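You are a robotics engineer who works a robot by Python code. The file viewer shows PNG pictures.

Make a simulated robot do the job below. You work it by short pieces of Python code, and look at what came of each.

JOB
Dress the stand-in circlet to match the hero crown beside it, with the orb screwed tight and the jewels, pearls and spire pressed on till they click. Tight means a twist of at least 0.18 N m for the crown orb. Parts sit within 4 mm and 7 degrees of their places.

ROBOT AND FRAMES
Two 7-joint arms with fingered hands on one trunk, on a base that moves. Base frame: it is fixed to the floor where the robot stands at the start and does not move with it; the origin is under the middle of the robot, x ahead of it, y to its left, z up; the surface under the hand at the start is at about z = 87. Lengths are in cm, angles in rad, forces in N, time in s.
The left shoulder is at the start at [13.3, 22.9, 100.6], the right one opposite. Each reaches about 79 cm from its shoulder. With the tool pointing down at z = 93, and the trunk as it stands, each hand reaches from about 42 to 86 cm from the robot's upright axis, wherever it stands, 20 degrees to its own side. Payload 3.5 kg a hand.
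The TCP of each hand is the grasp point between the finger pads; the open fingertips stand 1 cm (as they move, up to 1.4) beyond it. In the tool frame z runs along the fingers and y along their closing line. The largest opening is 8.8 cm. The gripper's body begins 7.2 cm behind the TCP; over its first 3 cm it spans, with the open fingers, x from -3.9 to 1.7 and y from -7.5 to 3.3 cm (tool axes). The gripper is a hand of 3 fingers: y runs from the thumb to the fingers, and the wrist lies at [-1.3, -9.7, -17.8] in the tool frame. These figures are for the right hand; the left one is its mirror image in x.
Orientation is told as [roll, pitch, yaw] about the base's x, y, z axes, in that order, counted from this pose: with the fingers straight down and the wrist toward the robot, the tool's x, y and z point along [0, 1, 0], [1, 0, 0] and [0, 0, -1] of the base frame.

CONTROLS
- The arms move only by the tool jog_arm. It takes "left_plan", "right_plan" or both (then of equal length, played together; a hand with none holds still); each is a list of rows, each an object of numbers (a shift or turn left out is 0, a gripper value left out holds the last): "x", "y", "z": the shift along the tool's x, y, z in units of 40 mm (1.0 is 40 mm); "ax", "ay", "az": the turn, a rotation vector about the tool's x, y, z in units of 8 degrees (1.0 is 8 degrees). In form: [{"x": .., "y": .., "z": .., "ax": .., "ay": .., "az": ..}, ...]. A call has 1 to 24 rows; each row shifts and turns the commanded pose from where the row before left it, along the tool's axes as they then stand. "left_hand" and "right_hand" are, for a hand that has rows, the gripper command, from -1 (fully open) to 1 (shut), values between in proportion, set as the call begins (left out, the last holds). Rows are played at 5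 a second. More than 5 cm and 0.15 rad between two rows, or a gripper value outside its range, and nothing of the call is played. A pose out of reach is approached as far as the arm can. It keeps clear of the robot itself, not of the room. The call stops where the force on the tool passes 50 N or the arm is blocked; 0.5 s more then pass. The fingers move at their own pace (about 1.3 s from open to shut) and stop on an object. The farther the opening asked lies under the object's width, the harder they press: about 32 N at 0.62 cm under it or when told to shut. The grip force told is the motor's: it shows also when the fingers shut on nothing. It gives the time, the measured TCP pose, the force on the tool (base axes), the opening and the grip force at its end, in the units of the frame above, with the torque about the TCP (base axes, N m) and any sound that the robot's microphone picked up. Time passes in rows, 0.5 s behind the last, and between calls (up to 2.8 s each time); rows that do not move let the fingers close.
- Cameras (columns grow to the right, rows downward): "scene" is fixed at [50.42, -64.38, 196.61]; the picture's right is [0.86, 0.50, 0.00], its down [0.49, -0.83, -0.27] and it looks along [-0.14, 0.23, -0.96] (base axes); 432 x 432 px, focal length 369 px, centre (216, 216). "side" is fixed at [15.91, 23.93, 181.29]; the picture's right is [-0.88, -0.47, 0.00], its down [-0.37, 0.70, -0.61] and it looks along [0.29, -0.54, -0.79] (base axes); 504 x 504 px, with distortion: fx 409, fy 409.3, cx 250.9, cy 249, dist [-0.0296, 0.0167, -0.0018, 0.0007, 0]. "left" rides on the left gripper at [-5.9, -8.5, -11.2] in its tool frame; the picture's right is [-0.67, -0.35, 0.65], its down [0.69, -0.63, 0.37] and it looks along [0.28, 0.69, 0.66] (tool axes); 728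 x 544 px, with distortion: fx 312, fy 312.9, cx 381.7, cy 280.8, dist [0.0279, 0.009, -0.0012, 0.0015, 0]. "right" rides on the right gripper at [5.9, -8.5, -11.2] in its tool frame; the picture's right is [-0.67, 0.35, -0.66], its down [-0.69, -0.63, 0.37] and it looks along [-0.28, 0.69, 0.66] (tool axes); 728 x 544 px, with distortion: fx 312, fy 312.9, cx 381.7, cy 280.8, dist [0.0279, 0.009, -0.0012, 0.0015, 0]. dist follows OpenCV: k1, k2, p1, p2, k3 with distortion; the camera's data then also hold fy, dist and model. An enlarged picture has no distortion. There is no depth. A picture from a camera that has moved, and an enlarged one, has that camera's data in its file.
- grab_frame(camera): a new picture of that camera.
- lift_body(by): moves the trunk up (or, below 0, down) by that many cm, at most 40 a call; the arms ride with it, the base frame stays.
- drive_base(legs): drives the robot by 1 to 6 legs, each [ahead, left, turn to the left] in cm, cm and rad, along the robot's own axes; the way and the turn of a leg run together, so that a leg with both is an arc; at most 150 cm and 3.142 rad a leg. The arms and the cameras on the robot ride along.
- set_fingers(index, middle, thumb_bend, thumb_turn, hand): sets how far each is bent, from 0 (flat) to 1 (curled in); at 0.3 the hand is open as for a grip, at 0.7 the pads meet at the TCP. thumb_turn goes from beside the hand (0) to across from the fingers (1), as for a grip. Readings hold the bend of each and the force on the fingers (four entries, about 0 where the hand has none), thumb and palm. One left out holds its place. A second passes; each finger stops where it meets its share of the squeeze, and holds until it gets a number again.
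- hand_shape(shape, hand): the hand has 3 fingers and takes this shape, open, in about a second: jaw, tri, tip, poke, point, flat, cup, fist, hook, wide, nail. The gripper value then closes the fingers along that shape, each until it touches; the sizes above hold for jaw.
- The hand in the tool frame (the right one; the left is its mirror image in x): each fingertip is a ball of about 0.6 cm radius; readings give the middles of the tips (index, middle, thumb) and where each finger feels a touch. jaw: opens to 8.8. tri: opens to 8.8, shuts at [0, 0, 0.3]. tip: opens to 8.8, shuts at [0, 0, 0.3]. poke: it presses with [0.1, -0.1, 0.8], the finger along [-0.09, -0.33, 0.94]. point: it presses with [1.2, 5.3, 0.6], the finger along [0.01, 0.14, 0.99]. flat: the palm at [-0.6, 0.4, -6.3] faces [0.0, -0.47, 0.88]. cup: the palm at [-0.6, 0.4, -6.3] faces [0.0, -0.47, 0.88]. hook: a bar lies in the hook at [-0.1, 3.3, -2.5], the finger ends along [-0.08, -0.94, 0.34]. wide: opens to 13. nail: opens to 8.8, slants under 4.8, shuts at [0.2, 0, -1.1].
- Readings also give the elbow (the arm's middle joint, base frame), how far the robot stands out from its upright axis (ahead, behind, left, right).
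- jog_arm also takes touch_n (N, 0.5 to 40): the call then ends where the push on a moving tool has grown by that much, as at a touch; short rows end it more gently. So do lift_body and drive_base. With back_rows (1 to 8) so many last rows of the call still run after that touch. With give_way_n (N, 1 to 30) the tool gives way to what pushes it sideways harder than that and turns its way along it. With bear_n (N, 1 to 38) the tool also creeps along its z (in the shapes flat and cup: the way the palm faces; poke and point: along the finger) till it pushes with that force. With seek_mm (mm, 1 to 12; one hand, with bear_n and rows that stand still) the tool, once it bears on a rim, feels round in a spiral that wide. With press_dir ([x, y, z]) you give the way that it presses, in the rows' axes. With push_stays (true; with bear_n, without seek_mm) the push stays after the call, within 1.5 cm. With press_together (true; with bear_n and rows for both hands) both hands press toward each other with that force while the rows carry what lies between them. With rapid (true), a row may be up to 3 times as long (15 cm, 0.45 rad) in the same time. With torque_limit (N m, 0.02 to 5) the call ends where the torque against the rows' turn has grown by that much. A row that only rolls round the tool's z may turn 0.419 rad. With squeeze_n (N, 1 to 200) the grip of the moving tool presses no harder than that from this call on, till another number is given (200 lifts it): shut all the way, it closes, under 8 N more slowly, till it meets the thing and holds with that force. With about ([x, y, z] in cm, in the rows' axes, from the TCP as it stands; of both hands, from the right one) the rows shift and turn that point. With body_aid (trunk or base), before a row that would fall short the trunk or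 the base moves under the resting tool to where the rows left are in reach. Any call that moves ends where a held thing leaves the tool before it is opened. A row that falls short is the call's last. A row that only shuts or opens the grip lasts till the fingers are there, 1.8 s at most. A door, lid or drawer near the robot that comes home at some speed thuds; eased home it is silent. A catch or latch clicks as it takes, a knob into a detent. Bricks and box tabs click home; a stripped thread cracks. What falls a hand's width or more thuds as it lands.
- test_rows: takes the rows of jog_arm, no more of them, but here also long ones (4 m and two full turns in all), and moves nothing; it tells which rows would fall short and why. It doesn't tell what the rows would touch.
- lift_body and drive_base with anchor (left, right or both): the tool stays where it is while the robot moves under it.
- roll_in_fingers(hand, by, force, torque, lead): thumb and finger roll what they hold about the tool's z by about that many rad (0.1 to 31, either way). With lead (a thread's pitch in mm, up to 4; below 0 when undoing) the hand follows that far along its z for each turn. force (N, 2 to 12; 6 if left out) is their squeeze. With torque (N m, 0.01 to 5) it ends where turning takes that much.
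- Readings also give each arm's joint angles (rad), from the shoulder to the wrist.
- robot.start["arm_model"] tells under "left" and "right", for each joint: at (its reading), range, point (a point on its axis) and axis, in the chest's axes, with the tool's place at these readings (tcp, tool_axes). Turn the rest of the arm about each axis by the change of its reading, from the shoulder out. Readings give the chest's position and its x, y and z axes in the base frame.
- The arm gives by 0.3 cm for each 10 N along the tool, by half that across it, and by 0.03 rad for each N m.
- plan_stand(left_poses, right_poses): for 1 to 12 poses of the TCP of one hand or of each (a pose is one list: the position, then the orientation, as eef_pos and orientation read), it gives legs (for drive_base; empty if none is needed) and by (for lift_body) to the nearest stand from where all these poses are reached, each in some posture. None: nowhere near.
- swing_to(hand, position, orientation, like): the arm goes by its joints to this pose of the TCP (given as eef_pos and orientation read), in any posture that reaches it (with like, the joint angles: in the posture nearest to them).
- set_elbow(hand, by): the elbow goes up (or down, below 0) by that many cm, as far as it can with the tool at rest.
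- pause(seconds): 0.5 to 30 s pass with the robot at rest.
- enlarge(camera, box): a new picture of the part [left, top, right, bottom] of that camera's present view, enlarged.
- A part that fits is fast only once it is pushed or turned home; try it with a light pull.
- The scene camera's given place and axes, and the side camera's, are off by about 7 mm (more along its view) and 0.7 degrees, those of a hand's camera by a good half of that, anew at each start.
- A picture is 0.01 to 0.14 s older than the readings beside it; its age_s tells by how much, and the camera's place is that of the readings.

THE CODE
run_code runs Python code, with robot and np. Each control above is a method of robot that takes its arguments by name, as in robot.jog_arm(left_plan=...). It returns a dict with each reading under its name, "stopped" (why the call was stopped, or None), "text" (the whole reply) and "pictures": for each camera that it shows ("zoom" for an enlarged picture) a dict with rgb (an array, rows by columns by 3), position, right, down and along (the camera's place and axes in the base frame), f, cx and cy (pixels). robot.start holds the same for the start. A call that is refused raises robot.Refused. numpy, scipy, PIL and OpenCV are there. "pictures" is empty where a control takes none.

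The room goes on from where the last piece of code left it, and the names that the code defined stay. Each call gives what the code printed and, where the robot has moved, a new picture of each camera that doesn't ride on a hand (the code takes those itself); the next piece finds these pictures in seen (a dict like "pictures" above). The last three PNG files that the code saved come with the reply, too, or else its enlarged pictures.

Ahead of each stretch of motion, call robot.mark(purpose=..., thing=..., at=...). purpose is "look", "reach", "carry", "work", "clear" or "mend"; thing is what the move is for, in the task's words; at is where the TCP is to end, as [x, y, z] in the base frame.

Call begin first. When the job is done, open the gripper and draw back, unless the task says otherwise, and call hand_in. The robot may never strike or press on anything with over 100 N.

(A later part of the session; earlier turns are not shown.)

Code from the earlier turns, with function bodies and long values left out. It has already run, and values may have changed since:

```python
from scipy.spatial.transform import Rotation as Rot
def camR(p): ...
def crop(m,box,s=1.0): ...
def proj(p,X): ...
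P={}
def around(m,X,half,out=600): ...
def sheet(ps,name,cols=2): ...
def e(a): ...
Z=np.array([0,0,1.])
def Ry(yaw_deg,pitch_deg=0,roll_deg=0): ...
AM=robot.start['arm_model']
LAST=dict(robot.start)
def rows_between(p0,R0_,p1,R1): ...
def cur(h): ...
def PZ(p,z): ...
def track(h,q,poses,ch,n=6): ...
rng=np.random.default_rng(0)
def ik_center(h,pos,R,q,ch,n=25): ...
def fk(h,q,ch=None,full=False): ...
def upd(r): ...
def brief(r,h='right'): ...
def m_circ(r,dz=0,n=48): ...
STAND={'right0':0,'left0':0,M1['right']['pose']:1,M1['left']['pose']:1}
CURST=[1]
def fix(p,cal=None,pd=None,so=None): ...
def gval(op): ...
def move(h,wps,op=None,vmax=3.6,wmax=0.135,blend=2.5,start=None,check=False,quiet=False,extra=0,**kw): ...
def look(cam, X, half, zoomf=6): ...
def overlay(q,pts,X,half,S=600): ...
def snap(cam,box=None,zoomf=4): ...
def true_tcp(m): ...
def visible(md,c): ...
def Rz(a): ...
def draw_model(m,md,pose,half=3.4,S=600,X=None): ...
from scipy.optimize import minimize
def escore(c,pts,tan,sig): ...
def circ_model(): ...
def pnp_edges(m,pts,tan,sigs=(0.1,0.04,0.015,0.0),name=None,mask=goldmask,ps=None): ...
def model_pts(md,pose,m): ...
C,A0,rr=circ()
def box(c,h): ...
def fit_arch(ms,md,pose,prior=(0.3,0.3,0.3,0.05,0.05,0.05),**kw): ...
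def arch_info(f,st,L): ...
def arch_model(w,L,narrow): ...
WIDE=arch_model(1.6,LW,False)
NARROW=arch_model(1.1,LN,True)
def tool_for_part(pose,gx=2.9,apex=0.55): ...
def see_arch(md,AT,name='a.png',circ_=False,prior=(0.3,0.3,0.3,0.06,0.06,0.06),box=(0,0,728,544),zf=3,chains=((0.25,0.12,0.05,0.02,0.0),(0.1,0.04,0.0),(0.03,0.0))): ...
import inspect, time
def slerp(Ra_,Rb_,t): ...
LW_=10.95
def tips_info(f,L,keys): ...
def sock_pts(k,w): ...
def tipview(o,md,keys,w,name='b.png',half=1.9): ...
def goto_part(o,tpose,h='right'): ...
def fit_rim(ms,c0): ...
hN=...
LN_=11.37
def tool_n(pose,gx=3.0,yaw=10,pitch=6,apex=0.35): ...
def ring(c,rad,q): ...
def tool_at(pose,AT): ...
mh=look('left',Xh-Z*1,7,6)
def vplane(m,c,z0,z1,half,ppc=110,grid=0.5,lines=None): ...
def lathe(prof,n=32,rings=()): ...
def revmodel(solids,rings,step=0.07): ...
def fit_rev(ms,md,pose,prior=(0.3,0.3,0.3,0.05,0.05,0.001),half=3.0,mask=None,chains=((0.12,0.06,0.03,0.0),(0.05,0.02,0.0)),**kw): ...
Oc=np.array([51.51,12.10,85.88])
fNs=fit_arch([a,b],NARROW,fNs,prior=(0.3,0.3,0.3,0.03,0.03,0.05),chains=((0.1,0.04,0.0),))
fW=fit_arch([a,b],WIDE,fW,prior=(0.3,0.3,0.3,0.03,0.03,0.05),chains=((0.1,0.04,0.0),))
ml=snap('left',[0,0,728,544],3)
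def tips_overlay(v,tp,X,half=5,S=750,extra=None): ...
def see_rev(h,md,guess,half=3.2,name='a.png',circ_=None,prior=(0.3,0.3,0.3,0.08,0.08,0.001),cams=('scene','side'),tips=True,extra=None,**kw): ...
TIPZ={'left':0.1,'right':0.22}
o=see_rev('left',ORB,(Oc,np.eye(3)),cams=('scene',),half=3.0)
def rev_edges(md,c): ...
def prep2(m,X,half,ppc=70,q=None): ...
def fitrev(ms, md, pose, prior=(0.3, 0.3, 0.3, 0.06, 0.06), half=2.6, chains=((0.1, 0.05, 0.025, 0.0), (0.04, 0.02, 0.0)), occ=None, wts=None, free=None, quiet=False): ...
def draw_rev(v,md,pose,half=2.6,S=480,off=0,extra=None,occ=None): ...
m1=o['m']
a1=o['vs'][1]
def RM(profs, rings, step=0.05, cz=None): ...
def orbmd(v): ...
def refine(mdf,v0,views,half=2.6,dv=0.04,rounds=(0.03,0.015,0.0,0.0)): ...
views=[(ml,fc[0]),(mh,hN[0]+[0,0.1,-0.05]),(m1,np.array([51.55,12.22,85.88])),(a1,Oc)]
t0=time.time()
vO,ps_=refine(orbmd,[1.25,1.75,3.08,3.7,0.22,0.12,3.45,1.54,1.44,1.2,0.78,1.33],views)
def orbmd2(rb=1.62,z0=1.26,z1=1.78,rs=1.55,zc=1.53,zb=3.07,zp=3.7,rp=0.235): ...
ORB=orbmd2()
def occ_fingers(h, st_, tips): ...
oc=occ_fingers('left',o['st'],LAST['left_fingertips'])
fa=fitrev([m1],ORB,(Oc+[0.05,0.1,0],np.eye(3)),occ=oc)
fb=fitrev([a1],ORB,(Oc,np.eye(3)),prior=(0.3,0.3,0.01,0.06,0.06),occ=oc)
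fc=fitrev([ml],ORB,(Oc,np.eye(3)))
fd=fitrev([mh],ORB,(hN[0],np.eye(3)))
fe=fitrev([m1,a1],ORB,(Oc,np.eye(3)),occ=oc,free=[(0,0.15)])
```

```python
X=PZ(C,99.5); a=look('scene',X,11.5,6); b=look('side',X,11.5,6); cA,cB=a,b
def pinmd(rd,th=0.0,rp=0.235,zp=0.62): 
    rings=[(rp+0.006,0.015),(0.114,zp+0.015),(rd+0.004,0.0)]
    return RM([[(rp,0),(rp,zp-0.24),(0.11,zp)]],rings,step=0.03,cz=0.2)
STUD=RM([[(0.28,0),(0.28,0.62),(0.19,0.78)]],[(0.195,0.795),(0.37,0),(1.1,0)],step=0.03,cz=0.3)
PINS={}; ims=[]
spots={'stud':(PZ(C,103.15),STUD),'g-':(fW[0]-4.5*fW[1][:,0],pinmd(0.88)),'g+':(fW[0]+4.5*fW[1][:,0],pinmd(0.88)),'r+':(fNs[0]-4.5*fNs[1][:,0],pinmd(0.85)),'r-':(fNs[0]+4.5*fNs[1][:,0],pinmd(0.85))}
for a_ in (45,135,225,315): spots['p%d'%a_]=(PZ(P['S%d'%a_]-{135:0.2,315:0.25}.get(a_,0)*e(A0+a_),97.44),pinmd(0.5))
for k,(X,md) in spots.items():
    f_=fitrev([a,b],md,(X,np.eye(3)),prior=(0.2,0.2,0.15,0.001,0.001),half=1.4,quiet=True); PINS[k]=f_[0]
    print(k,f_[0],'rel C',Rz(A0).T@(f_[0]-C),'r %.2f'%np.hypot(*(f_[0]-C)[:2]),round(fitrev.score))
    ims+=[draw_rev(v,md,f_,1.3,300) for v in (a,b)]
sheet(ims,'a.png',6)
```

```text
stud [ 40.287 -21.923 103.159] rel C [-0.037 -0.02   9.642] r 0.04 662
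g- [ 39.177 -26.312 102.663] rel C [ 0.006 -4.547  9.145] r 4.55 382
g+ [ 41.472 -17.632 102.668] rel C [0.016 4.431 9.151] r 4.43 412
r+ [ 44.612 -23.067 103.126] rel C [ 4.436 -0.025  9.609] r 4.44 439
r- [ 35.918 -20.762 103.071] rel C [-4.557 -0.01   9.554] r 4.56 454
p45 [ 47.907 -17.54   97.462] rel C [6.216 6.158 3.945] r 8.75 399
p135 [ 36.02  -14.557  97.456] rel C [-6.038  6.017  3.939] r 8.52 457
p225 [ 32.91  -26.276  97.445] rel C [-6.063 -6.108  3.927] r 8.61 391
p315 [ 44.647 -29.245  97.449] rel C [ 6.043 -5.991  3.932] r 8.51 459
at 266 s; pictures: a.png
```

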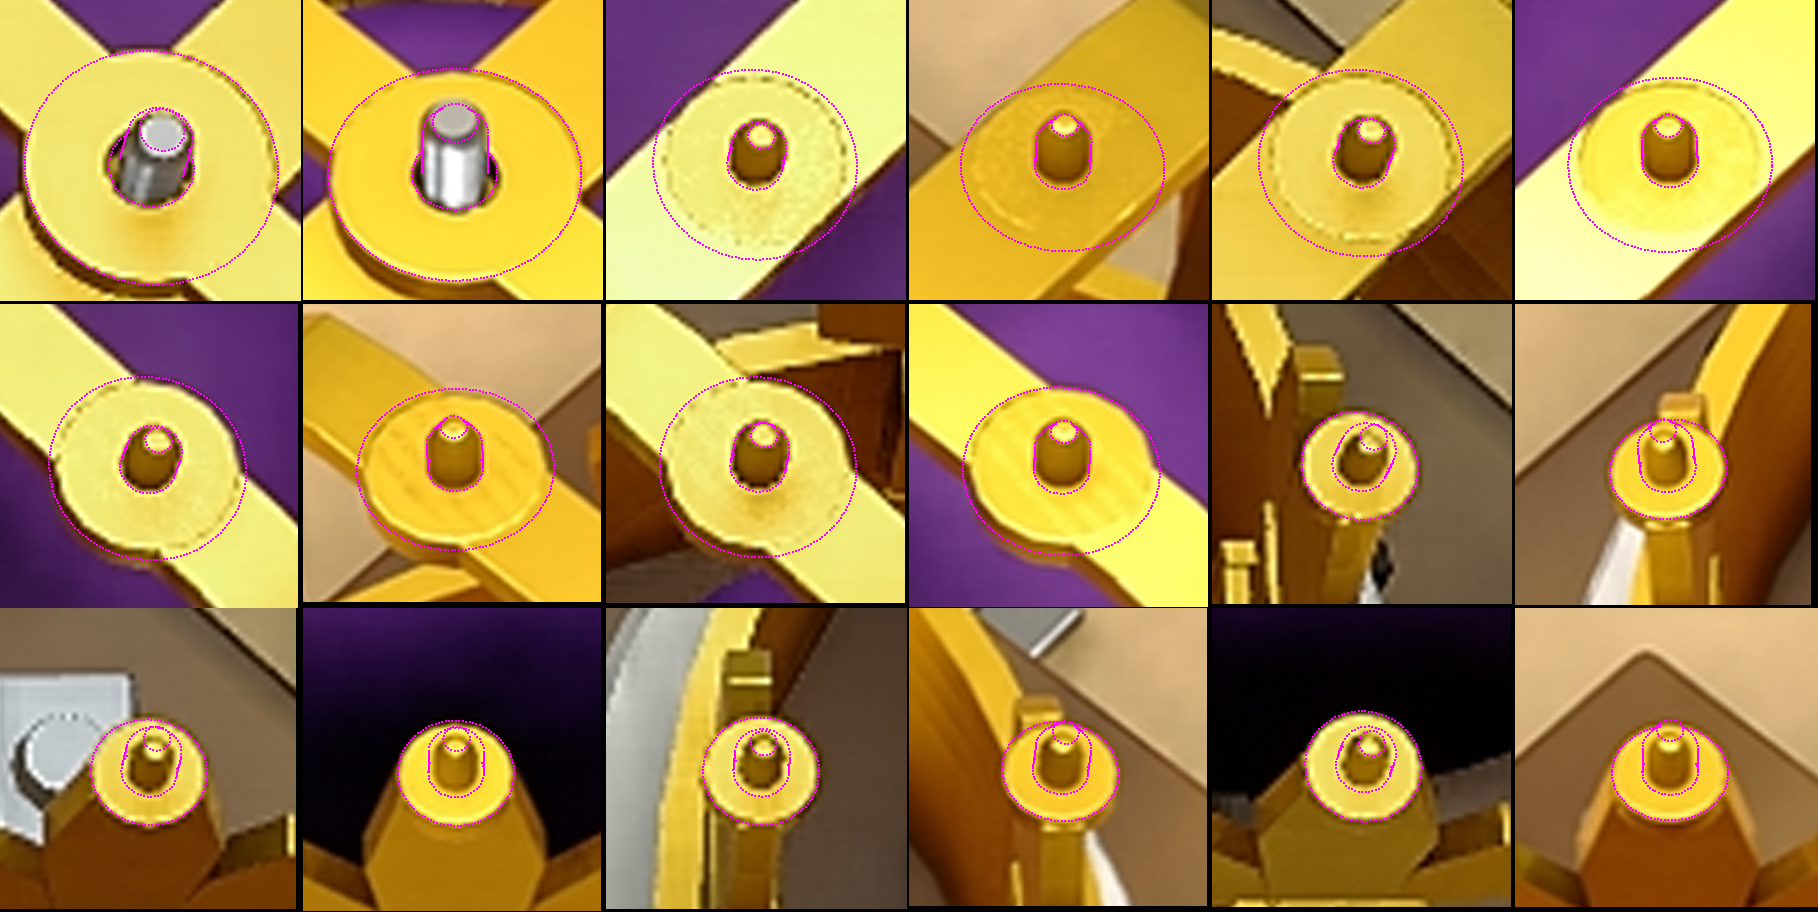

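```python
ch=(np.array(LAST['chest position']),np.array(LAST['chest axes']).T); q=np.array(LAST['left_joint angles'])
rg=np.array(AM['left']['range'])
for yaw in (15,0,-15,-30,-60,-90,-120,-150):
    q=track('left',q,[(PZ(C,105.7),Ry(yaw))],ch,10)[-1][0]; b_=ik_center('left',PZ(C,105.7),Ry(yaw),q,ch,10); q=b_[0]; print(yaw,q.round(2),round(b_[1],2),b_[2]+1,fk('left',q,ch,True)[2][3].round(0))
p,R=cur('left'); offO=R.T@(fe[0]-p); print(offO)
Rt=Ry(0); tgt=PZ(PINS['stud'],104.75)-Rt@offO
wps=[(p+Z*5,R),(p+np.array([-3,-8,19]),R),(tgt+np.array([2.5,7,3.2]),Rt),(tgt+Z*1.0,Rt),(tgt,Rt)]
robot.mark(purpose='carry',thing='orb',at=[float(x) for x in tgt-Z*0.8])
r=move('left',wps,vmax=3.4,blend=4,check=True); print(r['left_finger forces'],r.get('left_touch'))
```

```text
15 [ 0.5  -0.2  -0.6   1.88  0.6  -2.59  1.85] 0.2 2 [ 16.  -6. 105.]
0 [ 0.57 -0.02 -0.66  1.96  0.83 -2.48  1.73] 0.38 2 [ 19.  -1. 106.]
-15 [ 0.61  0.12 -0.67  2.    0.95 -2.28  1.5 ] 0.51 4 [ 21.   3. 107.]
-30 [ 0.64  0.22 -0.67  2.01  1.05 -2.07  1.22] 0.5 4 [ 22.   6. 108.]
-60 [ 0.69  0.32 -0.61  1.93  1.34 -1.82  0.61] 0.59 4 [ 23.   8. 110.]
-90 [ 0.81  0.38 -0.64  1.74  1.73 -1.76  0.05] 0.78 4 [ 26.   9. 113.]
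-120 [ 0.95  0.35 -0.7   1.48  2.12 -1.95 -0.39] 0.75 5 [ 29.   7. 116.]
-150 [ 1.1   0.27 -0.8   1.22  2.45 -2.27 -0.7 ] 0.41 5 [ 31.   3. 119.]
[0.312 0.069 1.927]
t 269.4 stopped: None | pos [40.65, -22.12, 106.61] rpy [ 0.17  0.11 -0.06] F [0.6, -0.2, 0.8] T [0.01, 0.02, 0.04] open 2.2 grip 13.8
    left_touch : [[-0.4, 1.37, 0.41], [0.86, 1.46, 0.33], [-0.05, -1.42, 0.33]]
    left joints allow a turn about the tool's z of : [3.316, -0.175]
   rows 17 err [ 0.432  0.115 -0.067] deg [ 0.17  0.11 -0.06] q [0.829, 0.237, -0.866, 1.981, 1.225, -2.512, 2.157] tips [[-0.5, 1.61, 0.26], [0.88, 1.81, 0.33], [-0.01, -2.0, 0.34]]
[8.9, 6.2, 0.0, 0.0, 13.2, 0.0] [[-0.4, 1.37, 0.41], [0.86, 1.46, 0.33], [-0.05, -1.42, 0.33]]
at 269 s; pictures: scene, side
```

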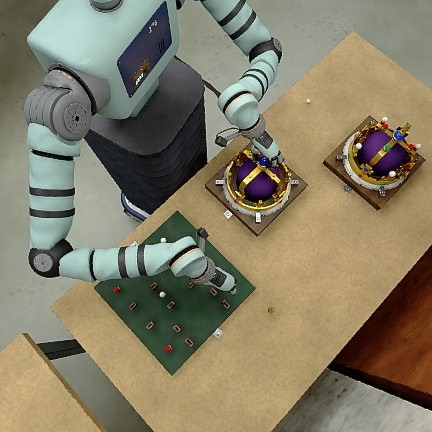

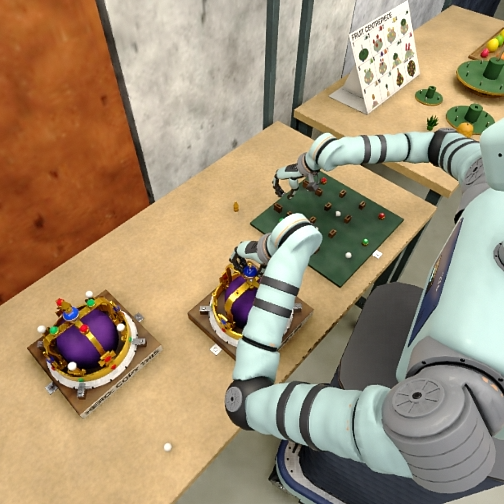

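```python
def crown_model(m):
    cp,ct=circ_model(); q=fix(m); P_=[cp];T=[ct]
    for md,f_ in ((WIDE,fW),(NARROW,fNs)):
        a_,t_=model_pts(md,f_,m); k=a_[:,2]>97; P_.append(a_[k]); T.append(t_[k])
    return np.concatenate(P_),np.concatenate(T)
def see(h,md,guess,half=2.8,name='a.png',pnp=True,prior=(0.3,0.3,0.3,0.06,0.06),cams=('scene','side'),fs=0.05,extra=None,target=None,S=480,zf=3,**kw):
    m=snap(h,[0,0,728,544],zf); STAND.setdefault(m['pose'],CURST[0])
    if pnp: pnp_edges(m,*crown_model(m),ps=(0.15,0.002),name='b.png' if pnp=='show' else None)
    st_=true_tcp(m)
    if len(guess)==3: guess=(st_[0]+st_[1]@guess[0],st_[1]@guess[1])
    X=guess[1][:,2]*md['cz']+guess[0]; vs=[m]+[look(c,X,half+1.5,6) for c in cams]
    oc=occ_fingers(h,st_,LAST[h+'_fingertips'])
    f_=fitrev(vs,md,guess,prior=prior,half=half,occ=oc,free=[(0,fs)] if (fs and cams) else None,**kw); of=fitrev.offs
    st_=(st_[0]+of[0],st_[1]); T_=(st_[1].T@(f_[0]-st_[0]),st_[1].T@f_[1],'tool')
    tp=(np.array(LAST[h+'_fingertips'])+[0,0,TIPZ[h]])@st_[1].T+st_[0]
    print('part',f_[0],'tilt deg',np.degrees(f_[1][:2,2]).round(1),'| in tool',T_[0],'tilt',np.degrees(T_[1][:2,2]).round(1),'| st-cur',st_[0]-cur(h)[0])
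    print('   tips from part (tool x,y; height)',np.c_[((tp-f_[0])@st_[1])[:,:2],(tp-f_[0])@f_[1][:,2]].round(2).tolist(), '' if target is None else 'OFF %s'%(f_[0]-target))
    sheet([draw_rev(v,md,f_,half,S,off=o_,extra=extra,occ=oc) for v,o_ in zip(vs,of)],name,3)
    return dict(m=m,vs=vs,st=st_,f=f_,tool=T_)
ST=PINS['stud']+Z*0.79
OT=(o['st'][1].T@(fa[0]-o['st'][0]),o['st'][1].T@fa[1],'tool')
o=see('left',ORB,OT,pnp='show',target=ST,extra=m_circ(0.195,0,24)[0]+ST,half=3.0,S=560)
```

```text
pnp [-0.181 -0.027  0.023] [-2.3  0.1 -1. ] n 2360 score 1209
scores [1170, 1170] [[0.03, 0.02, -0.05]]
part [ 40.515 -21.883 104.679] tilt deg [ 0.5 -1.2] | in tool [ 0.265 -0.021  2.015] tilt [-1.1  0.6] | st-cur [-0.116 -0.033  0.084]
   tips from part (tool x,y; height) [[-0.76, 1.63, 1.69], [0.62, 1.83, 1.59], [-0.27, -1.98, 1.56]] OFF [0.228 0.039 0.73 ]
at 269 s; pictures: b.png, a.png
```

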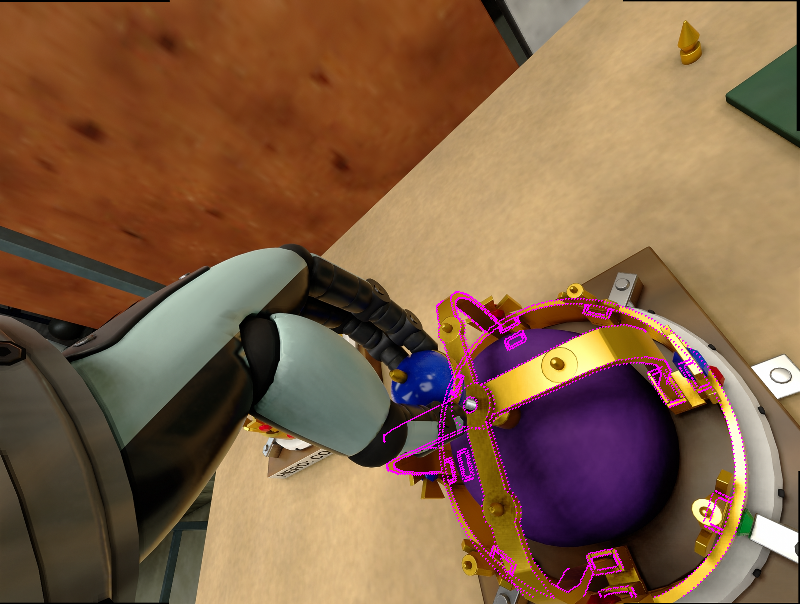

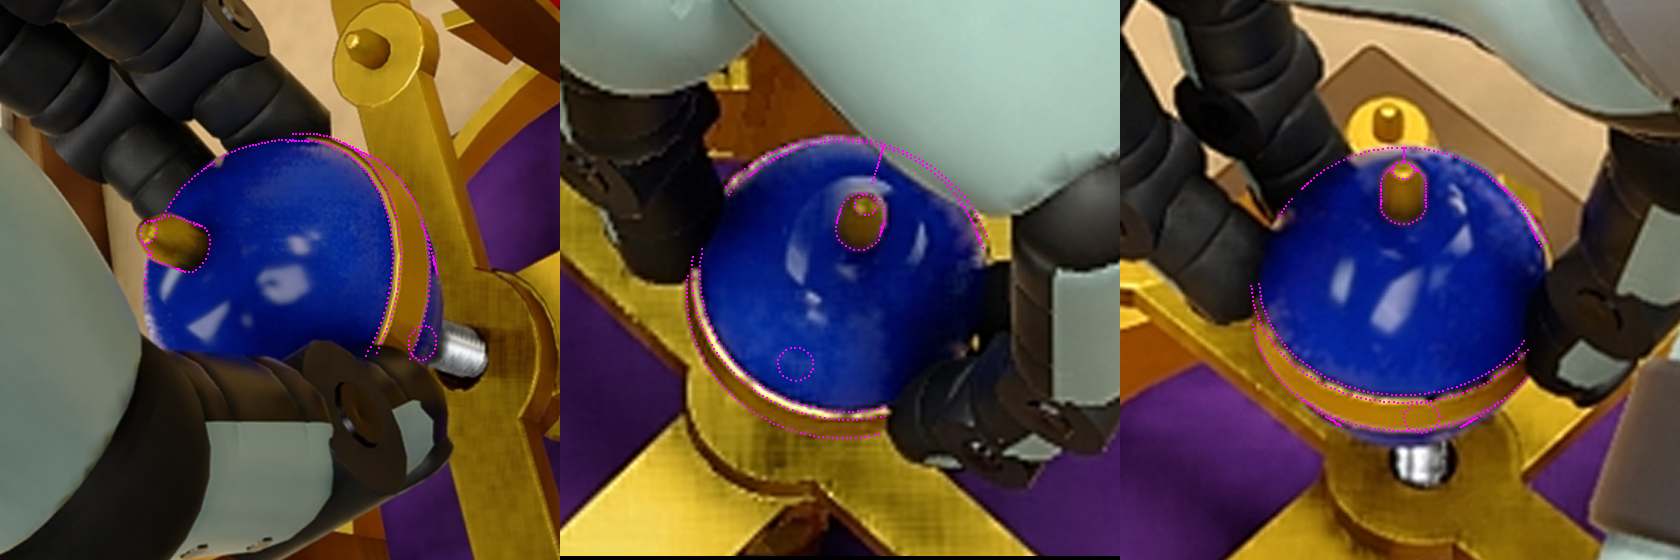

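```python
def upright_to(o,X,h,gain=1.0):
    # TCP command that brings the part's base to X, axis vertical
    st_,f_=o['st'],o['f']; p,R=cur(h); ax=f_[1][:,2]; w=np.cross(ax,Z); dR=Rot.from_rotvec(w*gain).as_matrix()
    return X+dR@(st_[0]-f_[0])+(p-st_[0]),dR@R
g=upright_to(o,ST+Z*0.15,'left',0.8); print(g[0]-cur('left')[0])
r=move('left',[g],vmax=0.4)
o=see('left',ORB,o['tool'],target=ST,extra=m_circ(0.195,0,24)[0]+ST,half=3.0,S=500)
```

```text
[-0.242 -0.006 -0.576]
t 270.8 stopped: None | pos [40.07, -22.02, 106.28] rpy [-0.97 -0.06  0.23] F [-0.2, 0.0, -0.5] T [0.01, 0.04, -0.02] open 2.2 grip 14.2
    left_touch : [[-0.42, 1.4, 0.41], [0.83, 1.54, 0.41], [0.08, -1.47, 0.33]]
    left joints allow a turn about the tool's z of : [3.316, -0.175]
   rows 2 err [-0.338  0.106  0.246] deg [-0.19  0.22  0.28] q [0.812, 0.253, -0.873, 2.002, 1.194, -2.468, 2.143] tips [[-0.5, 1.61, 0.26], [0.88, 1.81, 0.33], [-0.01, -2.0, 0.34]]
pnp [-0.013 -0.003  0.031] [-1.1 -0.9  1.2] n 2434 score 1174
scores [1202, 1202] [[0.03, 0.02, -0.03]]
part [ 40.198 -21.821 104.25 ] tilt deg [0.4 0.2] | in tool [ 0.261 -0.022  2.018] tilt [-0.9  0.6] | st-cur [ 0.143 -0.023 -0.008]
   tips from part (tool x,y; height) [[-0.76, 1.63, 1.69], [0.62, 1.83, 1.6], [-0.27, -1.98, 1.56]] OFF [-0.089  0.101  0.3  ]
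at 271 s; pictures: scene, side, a.png
```

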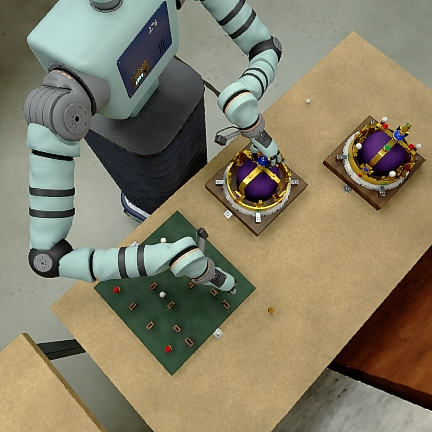

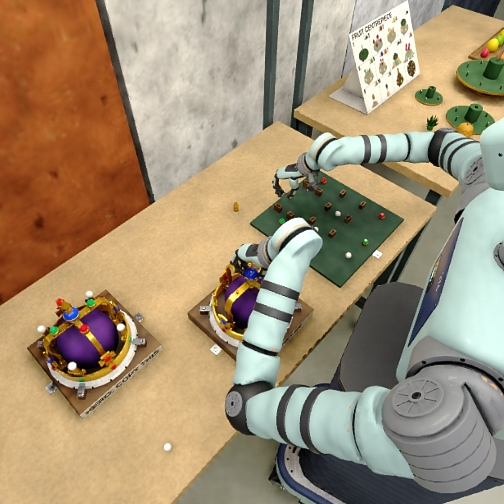

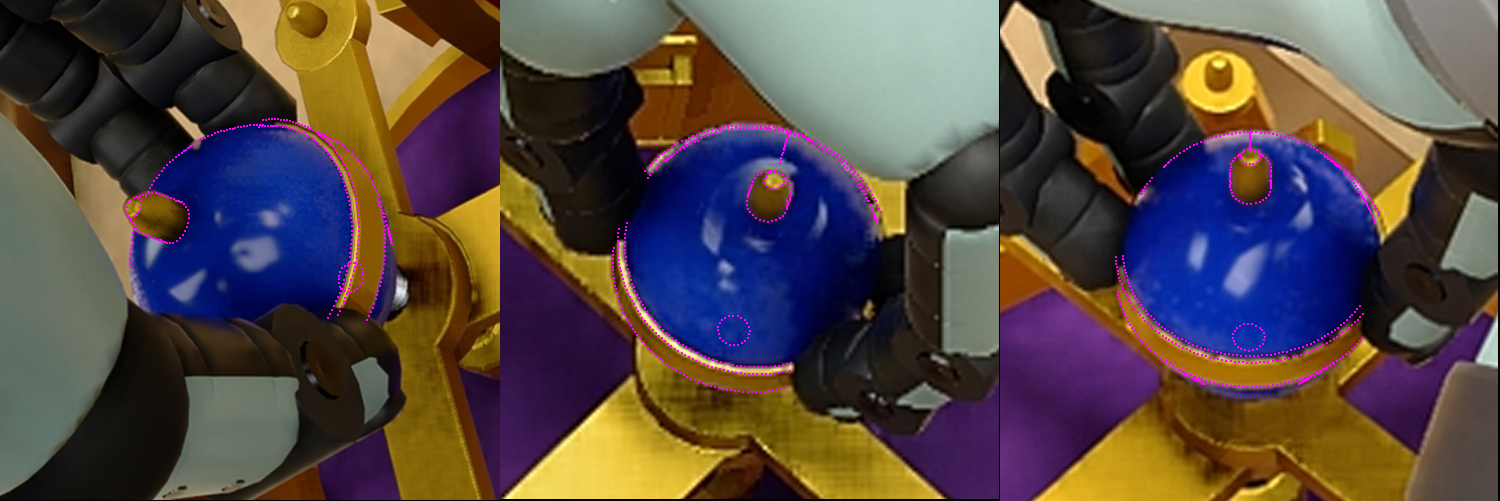

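```python
p,R=cur('left')
rows=[rows_between(p,R,p+np.array([0.08,-0.09,-0.15]),R)]+[{'x':0.0}]*5
r=upd(robot.jog_arm(left_plan=rows,bear_n=4)); brief(r,'left'); print(r['left_finger forces'],r['left_fingertips'])
o=see('left',ORB,o['tool'],target=ST,extra=m_circ(0.195,0,24)[0]+ST,half=3.0,S=500)
```

```text
t 272.3 stopped: None | pos [40.29, -22.2, 105.37] rpy [-1.03 -0.17  0.11] F [0.7, -1.5, 4.1] T [0.0, -0.07, -0.02] open 2.21 grip 14.3
    left_mean force : [0.19, -0.7, 0.42]
    left_touch : [[-0.43, 1.38, 0.47], [0.82, 1.37, 0.42], [0.04, -1.5, 0.35]]
    right_mean force : [-0.33, 0.12, -0.25]
    left joints allow a turn about the tool's z of : [5.76, -0.175]
[10.1, 6.6, 0.0, 0.0, 13.9, 0.1] [[-0.5, 1.61, 0.26], [1.0, 1.76, 0.3], [0.03, -1.96, 0.18]]
pnp [ 0.054 -0.093  0.093] [1.4 4.5 2. ] n 2364 score 1068
scores [1179, 1179] [[-0.02, 0.06, -0.06]]
part [ 40.29  -21.939 103.483] tilt deg [-0.4  0.2] | in tool [ 0.262 -0.004  1.98 ] tilt [-0.9 -0.4] | st-cur [0.003 0.035 0.097]
   tips from part (tool x,y; height) [[-0.76, 1.61, 1.62], [0.74, 1.76, 1.56], [-0.23, -1.96, 1.72]] OFF [ 0.003 -0.016 -0.467]
at 272 s; pictures: scene, side, a.png
```

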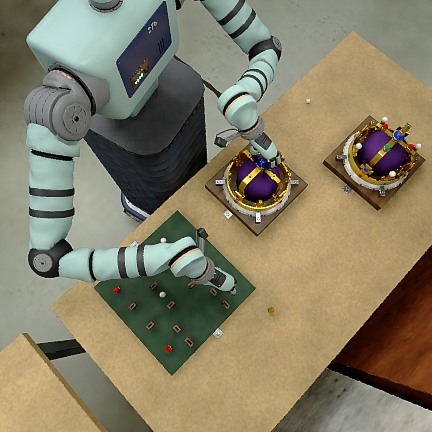

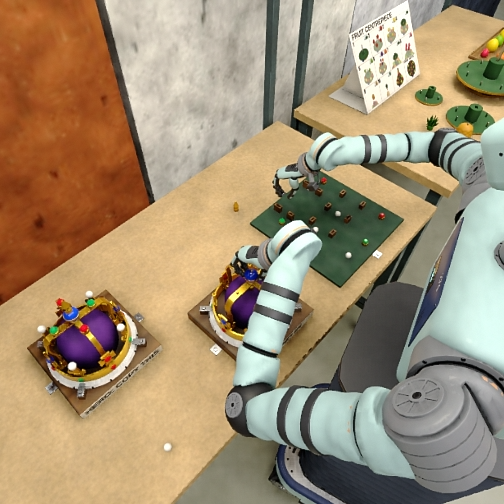

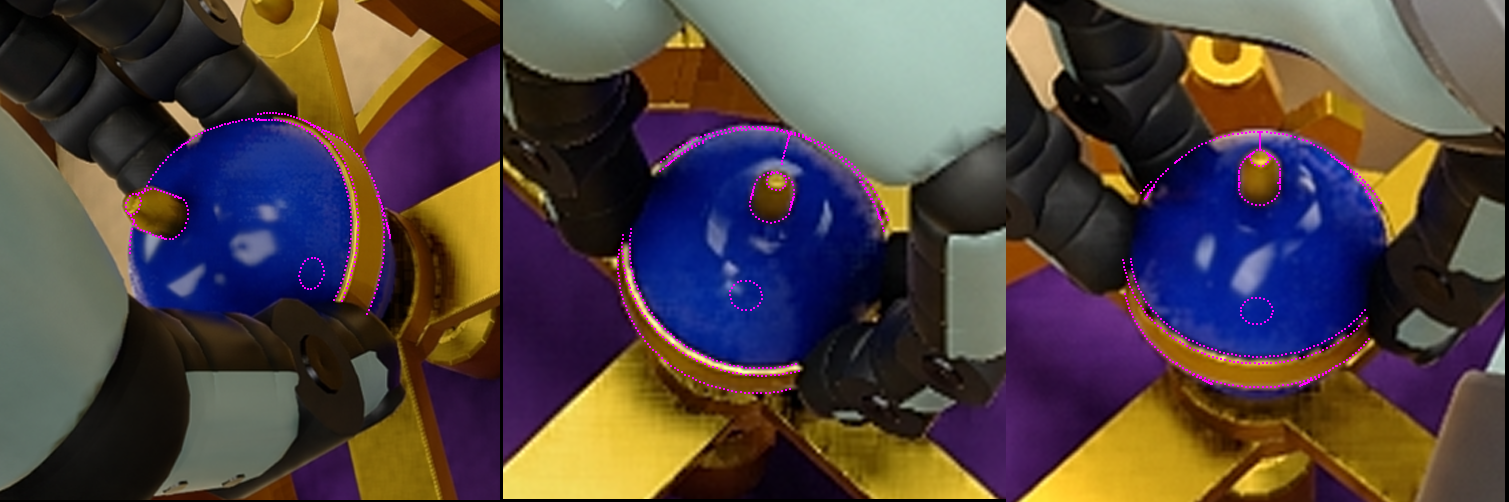

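```python
p,R=cur('left'); ab=o['tool'][0]+o['tool'][1][:,2]*1.5
wv=R.T@(-Z); ang=np.array([0.4,0.8,1,1,1,1,1,0.8,0.5])*8.0
rows=[dict(ax=float(wv[0]*a_/8),ay=float(wv[1]*a_/8),az=float(wv[2]*a_/8)) for a_ in ang]
robot.mark(purpose='work',thing='orb',at=[float(x) for x in p])
r=upd(robot.jog_arm(left_plan=rows,about=[float(x) for x in ab],bear_n=3,torque_limit=0.15)); brief(r,'left'); print(r['left_finger forces'],r['left_fingertips'],r['left_joint angles'])
o=see('left',ORB,o['tool'],target=PINS['stud'],half=3.0,S=500)
```

```text
t 274.5 stopped: None | pos [40.03, -22.08, 105.4] rpy [ -0.57  -0.46 -59.99] F [-0.3, -0.8, 1.1] T [-0.07, 0.0, 0.0] open 2.22 grip 14.0
    left_touch : [[-0.38, 1.24, 0.41], [0.79, 1.38, 0.31], [-0.06, -1.48, 0.36]]
    left joints allow a turn about the tool's z of : [2.269, -1.222]
[9.1, 6.9, 0.0, 0.0, 13.6, 0.1] [[-0.5, 1.61, 0.26], [1.0, 1.76, 0.3], [0.03, -1.96, 0.18]] [0.859, 0.55, -0.859, 1.958, 1.353, -1.501, 0.693]
pnp [ 0.095 -0.009  0.08 ] [-2.4  4.2 -1.3] n 2382 score 1036
scores [488, 491] [[0.05, -0.05, -0.02]]
part [ 40.399 -21.97  103.53 ] tilt deg [-1.5  0.7] | in tool [ 0.321 -0.021  1.964] tilt [-1.8 -0.8] | st-cur [ 0.117 -0.037  0.098]
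   tips from part (tool x,y; height) [[-0.82, 1.63, 1.61], [0.68, 1.78, 1.52], [-0.29, -1.94, 1.72]] OFF [ 0.112 -0.047  0.371]
at 274 s; pictures: scene, side, a.png
```

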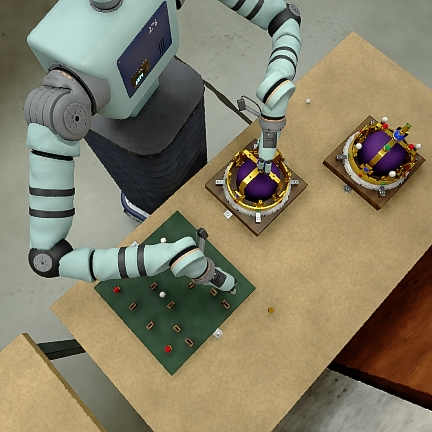

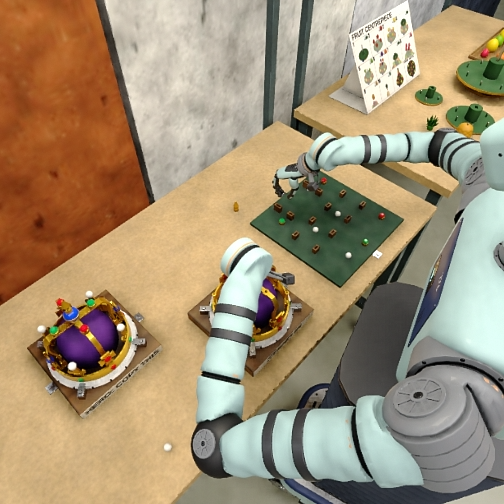

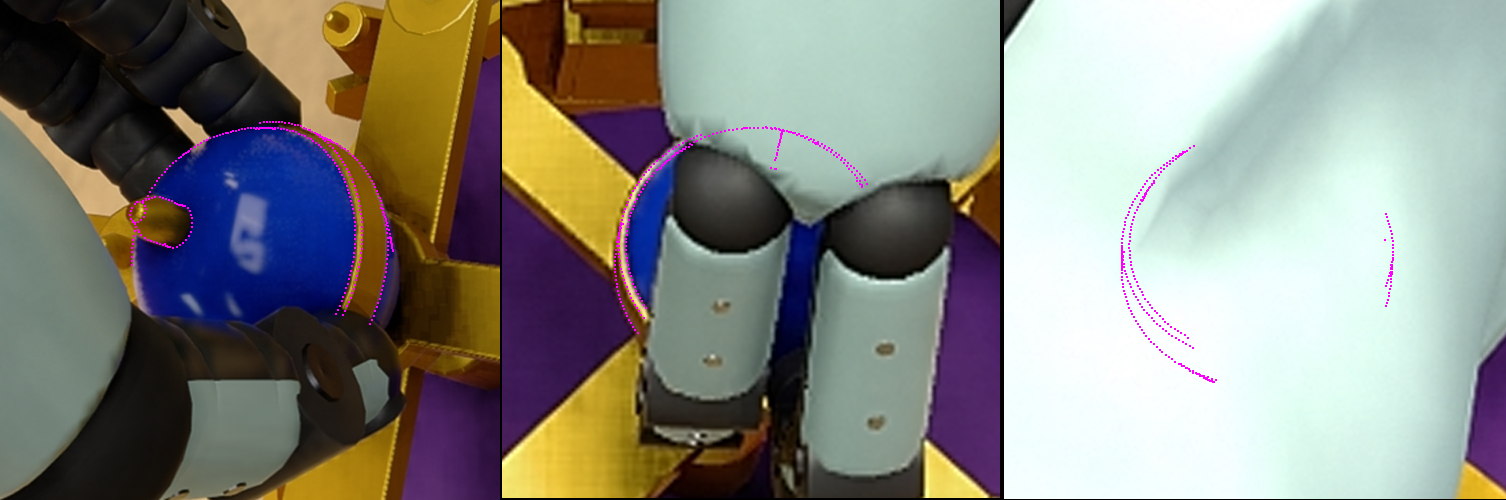

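```python
r=upd(robot.hand_shape(shape='tip',hand='left')); brief(r,'left'); print(r['left_fingertips'])
m=snap('left',[0,0,728,544],3); STAND.setdefault(m['pose'],CURST[0]); pnp_edges(m,*crown_model(m),ps=(0.15,0.002)); st_=true_tcp(m)
f_=fitrev([m],ORB,(PZ(PINS['stud'],103.48),np.eye(3)),prior=(0.1,0.1,0.2,0.06,0.06)); print(f_[0],np.degrees(f_[1][:2,2]))
axp=st_[1].T@(PZ(PINS['stud'],103.48+1.52)-st_[0]); print('band centre in tool',axp)
r=upd(robot.jog_arm(left_plan=[dict(x=float(axp[0]/4),y=float(axp[1]/4),z=float((axp[2]-0.36)/4))],left_hand=gval(3.9))); brief(r,'left'); print(r['left_fingertips'])
o=see('left',ORB,(PZ(PINS['stud'],103.48),np.eye(3)),target=PINS['stud'],half=3.4,S=600,cams=(),prior=(0.05,0.05,0.1,0.05,0.05))
sheet([draw_rev(m,ORB,f_,5,700),draw_rev(o['m'],ORB,o['f'],5,700)],'a.png',2)
```

```text
t 275.4 stopped: None | pos [40.11, -22.03, 105.47] rpy [ -0.8   -0.23 -59.87] F [0.0, -0.2, -0.9] T [-0.01, 0.01, -0.01] open 7.92 grip 0.1
[[-0.14, 4.48, 0.29], [0.76, -0.31, -3.64], [-0.09, -4.94, 0.21]]
pnp [-0.176 -0.497 -0.058] [17.2 -4.3  1.4] n 2388 score 566
scores [113, 112] []
[ 39.872 -21.993 103.413] [10.233  0.258]
band centre in tool [ 0.443 -0.155  0.385]
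t 276.4 stopped: None | pos [40.36, -21.86, 105.38] rpy [ -0.8   -0.23 -59.87] F [0.0, 0.7, 2.1] T [0.08, 0.05, 0.0] open 5.01 grip 5.4
    left_touch : [None, None, [0.48, -3.57, 0.87]]
    left joints allow a turn about the tool's z of : [2.269, -1.222]
[[0.04, 3.03, 0.26], [0.69, -0.26, -3.97], [-0.04, -3.22, 0.21]]
pnp [ 0.368  0.496 -0.076] [-20.   14.4   1.6] n 2412 score 567
scores [63, 83] []
part [ 40.029 -21.948 103.579] tilt deg [ 7.8 -2.5] | in tool [-0.61   0.079  1.722] tilt [3.5 6.9] | st-cur [ 0.197  0.338 -0.103]
   tips from part (tool x,y; height) [[0.65, 2.95, 1.74], [1.3, -0.34, 5.58], [0.57, -3.3, 1.04]] OFF [-0.258 -0.025  0.42 ]
at 277 s; pictures: scene, side, a.png
```

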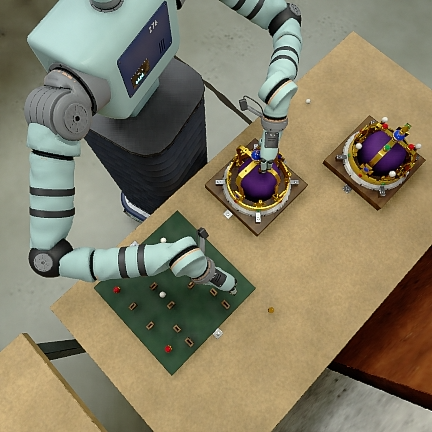

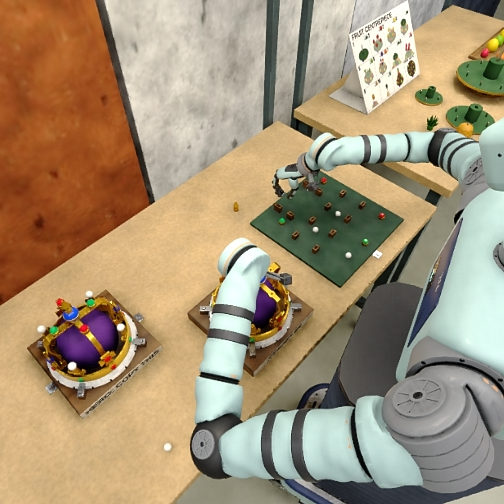

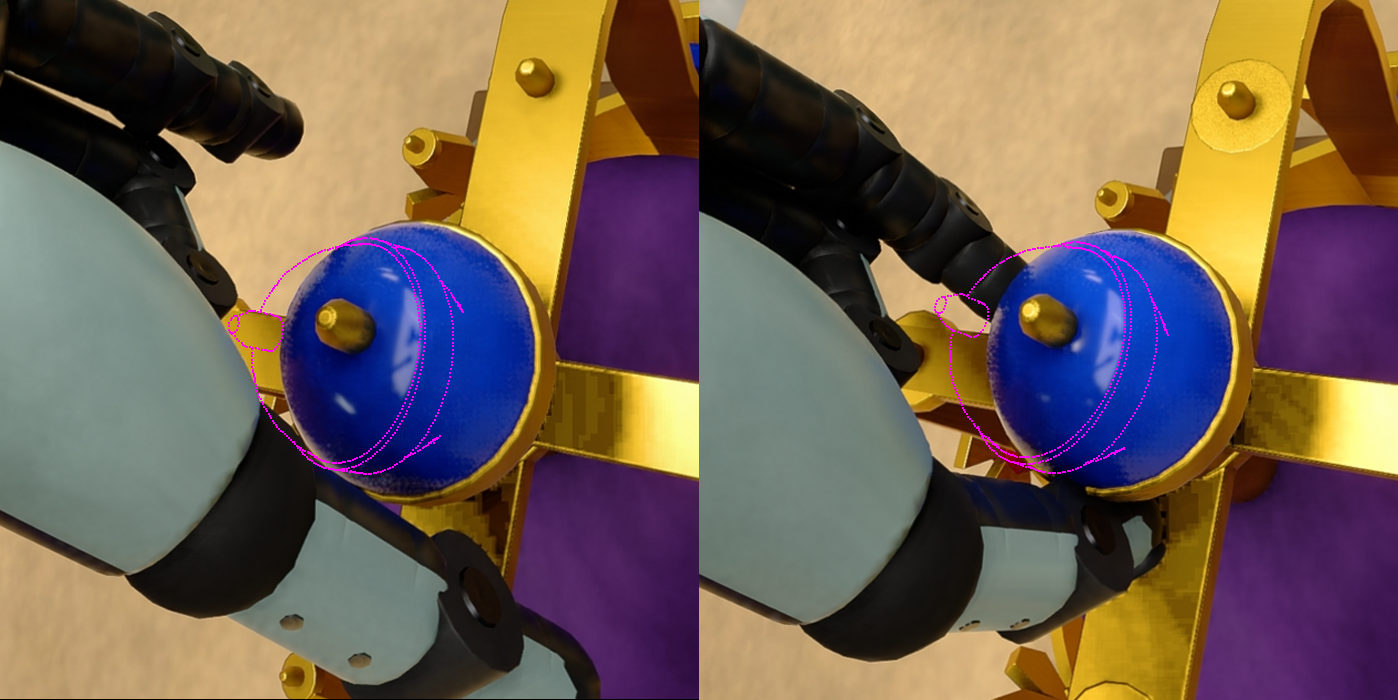

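```python
X=PZ(C,102); a=look('scene',X,11,6); b=look('side',X,11,6); m2=o['m']; mr=snap('right',[0,0,728,544],2)
sheet([around(a,X,11,800),around(b,X,11,800),crop(m2,[0,0,m2['rgb'].shape[1],m2['rgb'].shape[0]],800/m2['rgb'].shape[1]),crop(mr,[0,0,mr['rgb'].shape[1],mr['rgb'].shape[0]],800/mr['rgb'].shape[1])],'a.png',2)
print(LAST['text'])
```

```text
t: 276.4
left_eef_pos: [40.36, -21.86, 105.38]
left_orientation: [-0.014, -0.004, -1.045]
left_ft_force: [0.0, 0.7, 2.1]
left_wrist_torque: [0.08, 0.05, 0.0]
left_opening: 5.01
left_gripper_force: 5.4
left_shape: tip
left_bend: [0.47, 0.93, 0.47, 1.0]
left_finger forces: [0.0, 0.0, 0.1, 0.0, 1.7, 0.1]
left_fingertips: [[0.04, 3.03, 0.26], [0.69, -0.26, -3.97], [-0.04, -3.22, 0.21]]
left_touch: [-, -, [0.48, -3.57, 0.87]]
left_joint angles: [0.859, 0.553, -0.857, 1.948, 1.361, -1.499, 0.682]
left_elbow: [26.61, 13.42, 115.66]
right_eef_pos: [46.9, -54.25, 99.01]
right_orientation: [0.0, 0.004, 0.003]
right_ft_force: [-0.2, -0.3, 0.0]
right_wrist_torque: [0.0, 0.0, -0.02]
right_opening: 1.37
right_gripper_force: 0.1
right_shape: jaw
right_bend: [0.63, 0.64, 0.63, 1.0]
right_finger forces: [0.0, 0.0, 0.1, 0.1, 0.0, 0.1]
right_fingertips: [[0.5, 1.27, 0.36], [-0.98, 1.32, 0.39], [-0.11, -1.42, 0.27]]
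right_joint angles: [0.382, 1.08, -0.515, 1.885, 1.061, -1.272, 1.073]
right_elbow: [12.25, -69.98, 117.76]
left joints allow a turn about the tool's z of: [2.269, -1.222]
trunk travel left (down, up): [-38.1, 7.4]
robot x, y, heading: [0.01, -21.27, -0.005]
stands out: [51.9, 23.0, 41.1, 56.9]
chest position: [-2.39, -21.01, 130.61]
chest axes: [[0.9998, -0.0039, -0.0179], [0.0039, 1.0, 0.0009], [0.0179, -0.0009, 0.9998]]
at 277 s; pictures: a.png
```

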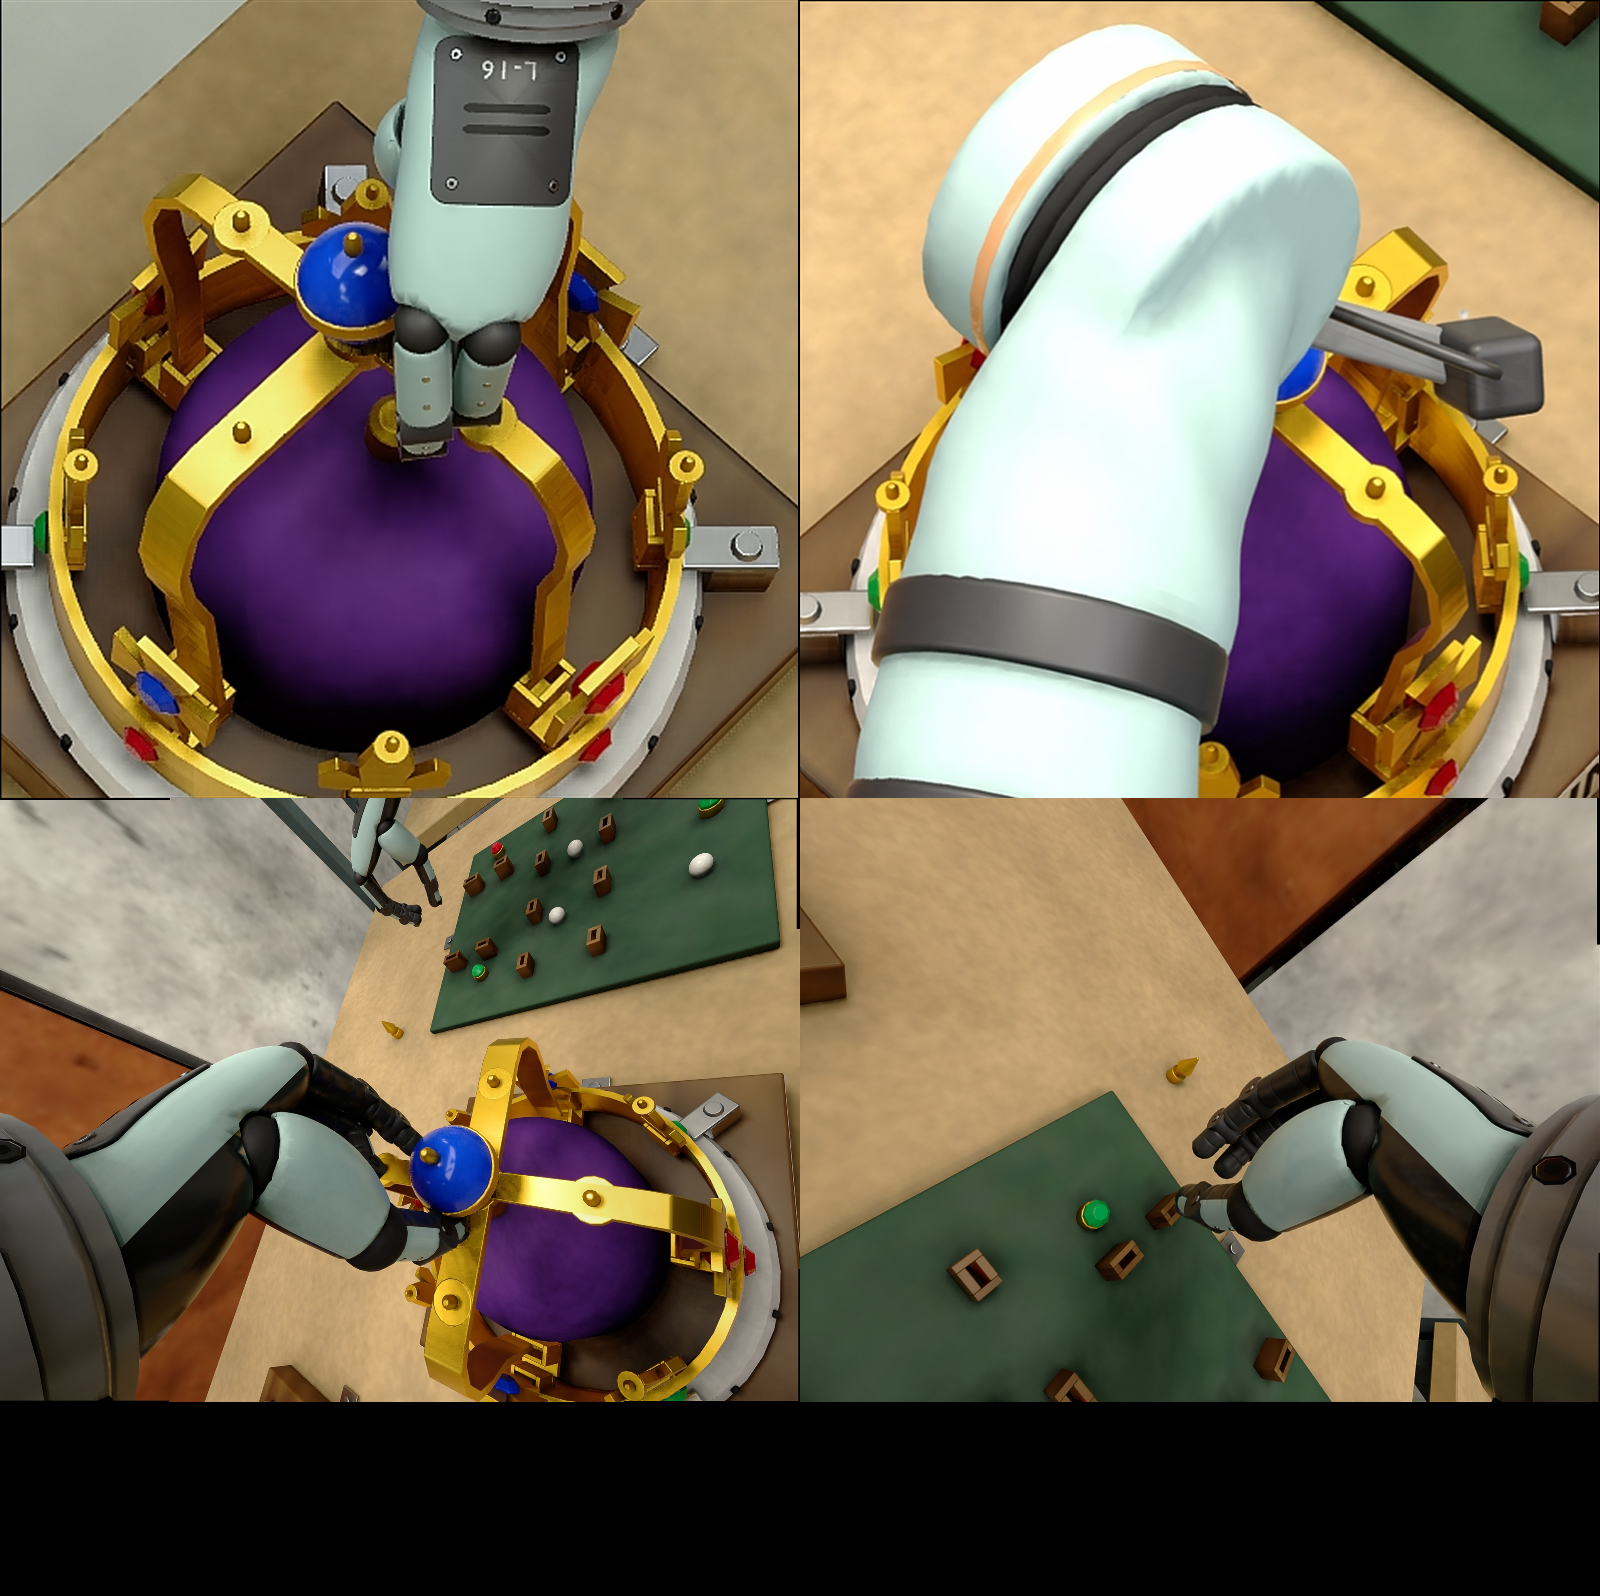

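```python
pnp_edges(m2,*circ_model(),ps=(0.12,0.002)); st_=true_tcp(m2); print(st_[0]-cur('left')[0])
def rot_about(pose,axis,deg,pt):
    Rr=Rot.from_rotvec(np.array(axis)*np.radians(deg)).as_matrix(); return pt+Rr@(pose[0]-pt),Rr@pose[1]
piv=PZ(P['I180'],91.8); best=None
for deg in (4,7,10):
    g=rot_about(fNs,-e(A0+90),deg,piv); f_=fit_arch([m2,a,b],NARROW,g,prior=(0.5,0.5,0.5,0.06,0.06,0.06),chains=((0.25,0.12,0.05,0.02,0.0),)); tips_info(f_,LN_,('I0','I180'))
    if deg==7: fNt=f_
g=(fNt[0]-fNt[1][:,2]*0.4,fNt[1]@Rz(-90)); fWt=fit_arch([m2,a,b],WIDE,g,prior=(0.5,0.5,0.5,0.06,0.06,0.06),chains=((0.25,0.12,0.05,0.02,0.0),(0.1,0.04,0.0))); tips_info(fWt,LW_,('I90','I270'))
sheet([draw_model(v,md,ff,10,560) for md,ff in ((NARROW,fNt),(WIDE,fWt)) for v in (m2,a,b)],'a.png',3)
sheet([around(v,P[k]+Z*0.3,2.0,330) for v in (m2,a,b) for k in ('I0','I90','I180','I270')],'b.png',4)
```

```text
pnp [0.084 0.08  0.025] [-2.1  1.7 -1.5] n 1486 score 612
[0.042 0.094 0.038]
scores [890]
I180 tip-socket (along,across,z) [ 0.097 -0.057 -1.169]
I0 tip-socket (along,across,z) [-0.061 -0.078  1.042]
top-C [-1.727 -0.083 11.172] z 104.68912013781812 rot [-0.088  8.834 -0.05 ]
scores [893]
I180 tip-socket (along,across,z) [ 0.096 -0.058 -1.168]
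I0 tip-socket (along,across,z) [-0.063 -0.079  1.042]
top-C [-1.728 -0.083 11.172] z 104.6897934470972 rot [-0.083  8.832 -0.052]
scores [893]
I180 tip-socket (along,across,z) [ 0.097 -0.057 -1.167]
I0 tip-socket (along,across,z) [-0.061 -0.079  1.043]
top-C [-1.727 -0.083 11.173] z 104.69020183064033 rot [-0.086  8.832 -0.053]
scores [803, 803]
I90 tip-socket (along,across,z) [-0.115 -0.586  0.037]
I270 tip-socket (along,across,z) [-0.138 -0.362 -0.022]
top-C [-0.136  1.703 10.738] z 104.2557822949028 rot [-11.465  -0.147  -0.912]
at 277 s; pictures: a.png, b.png
```

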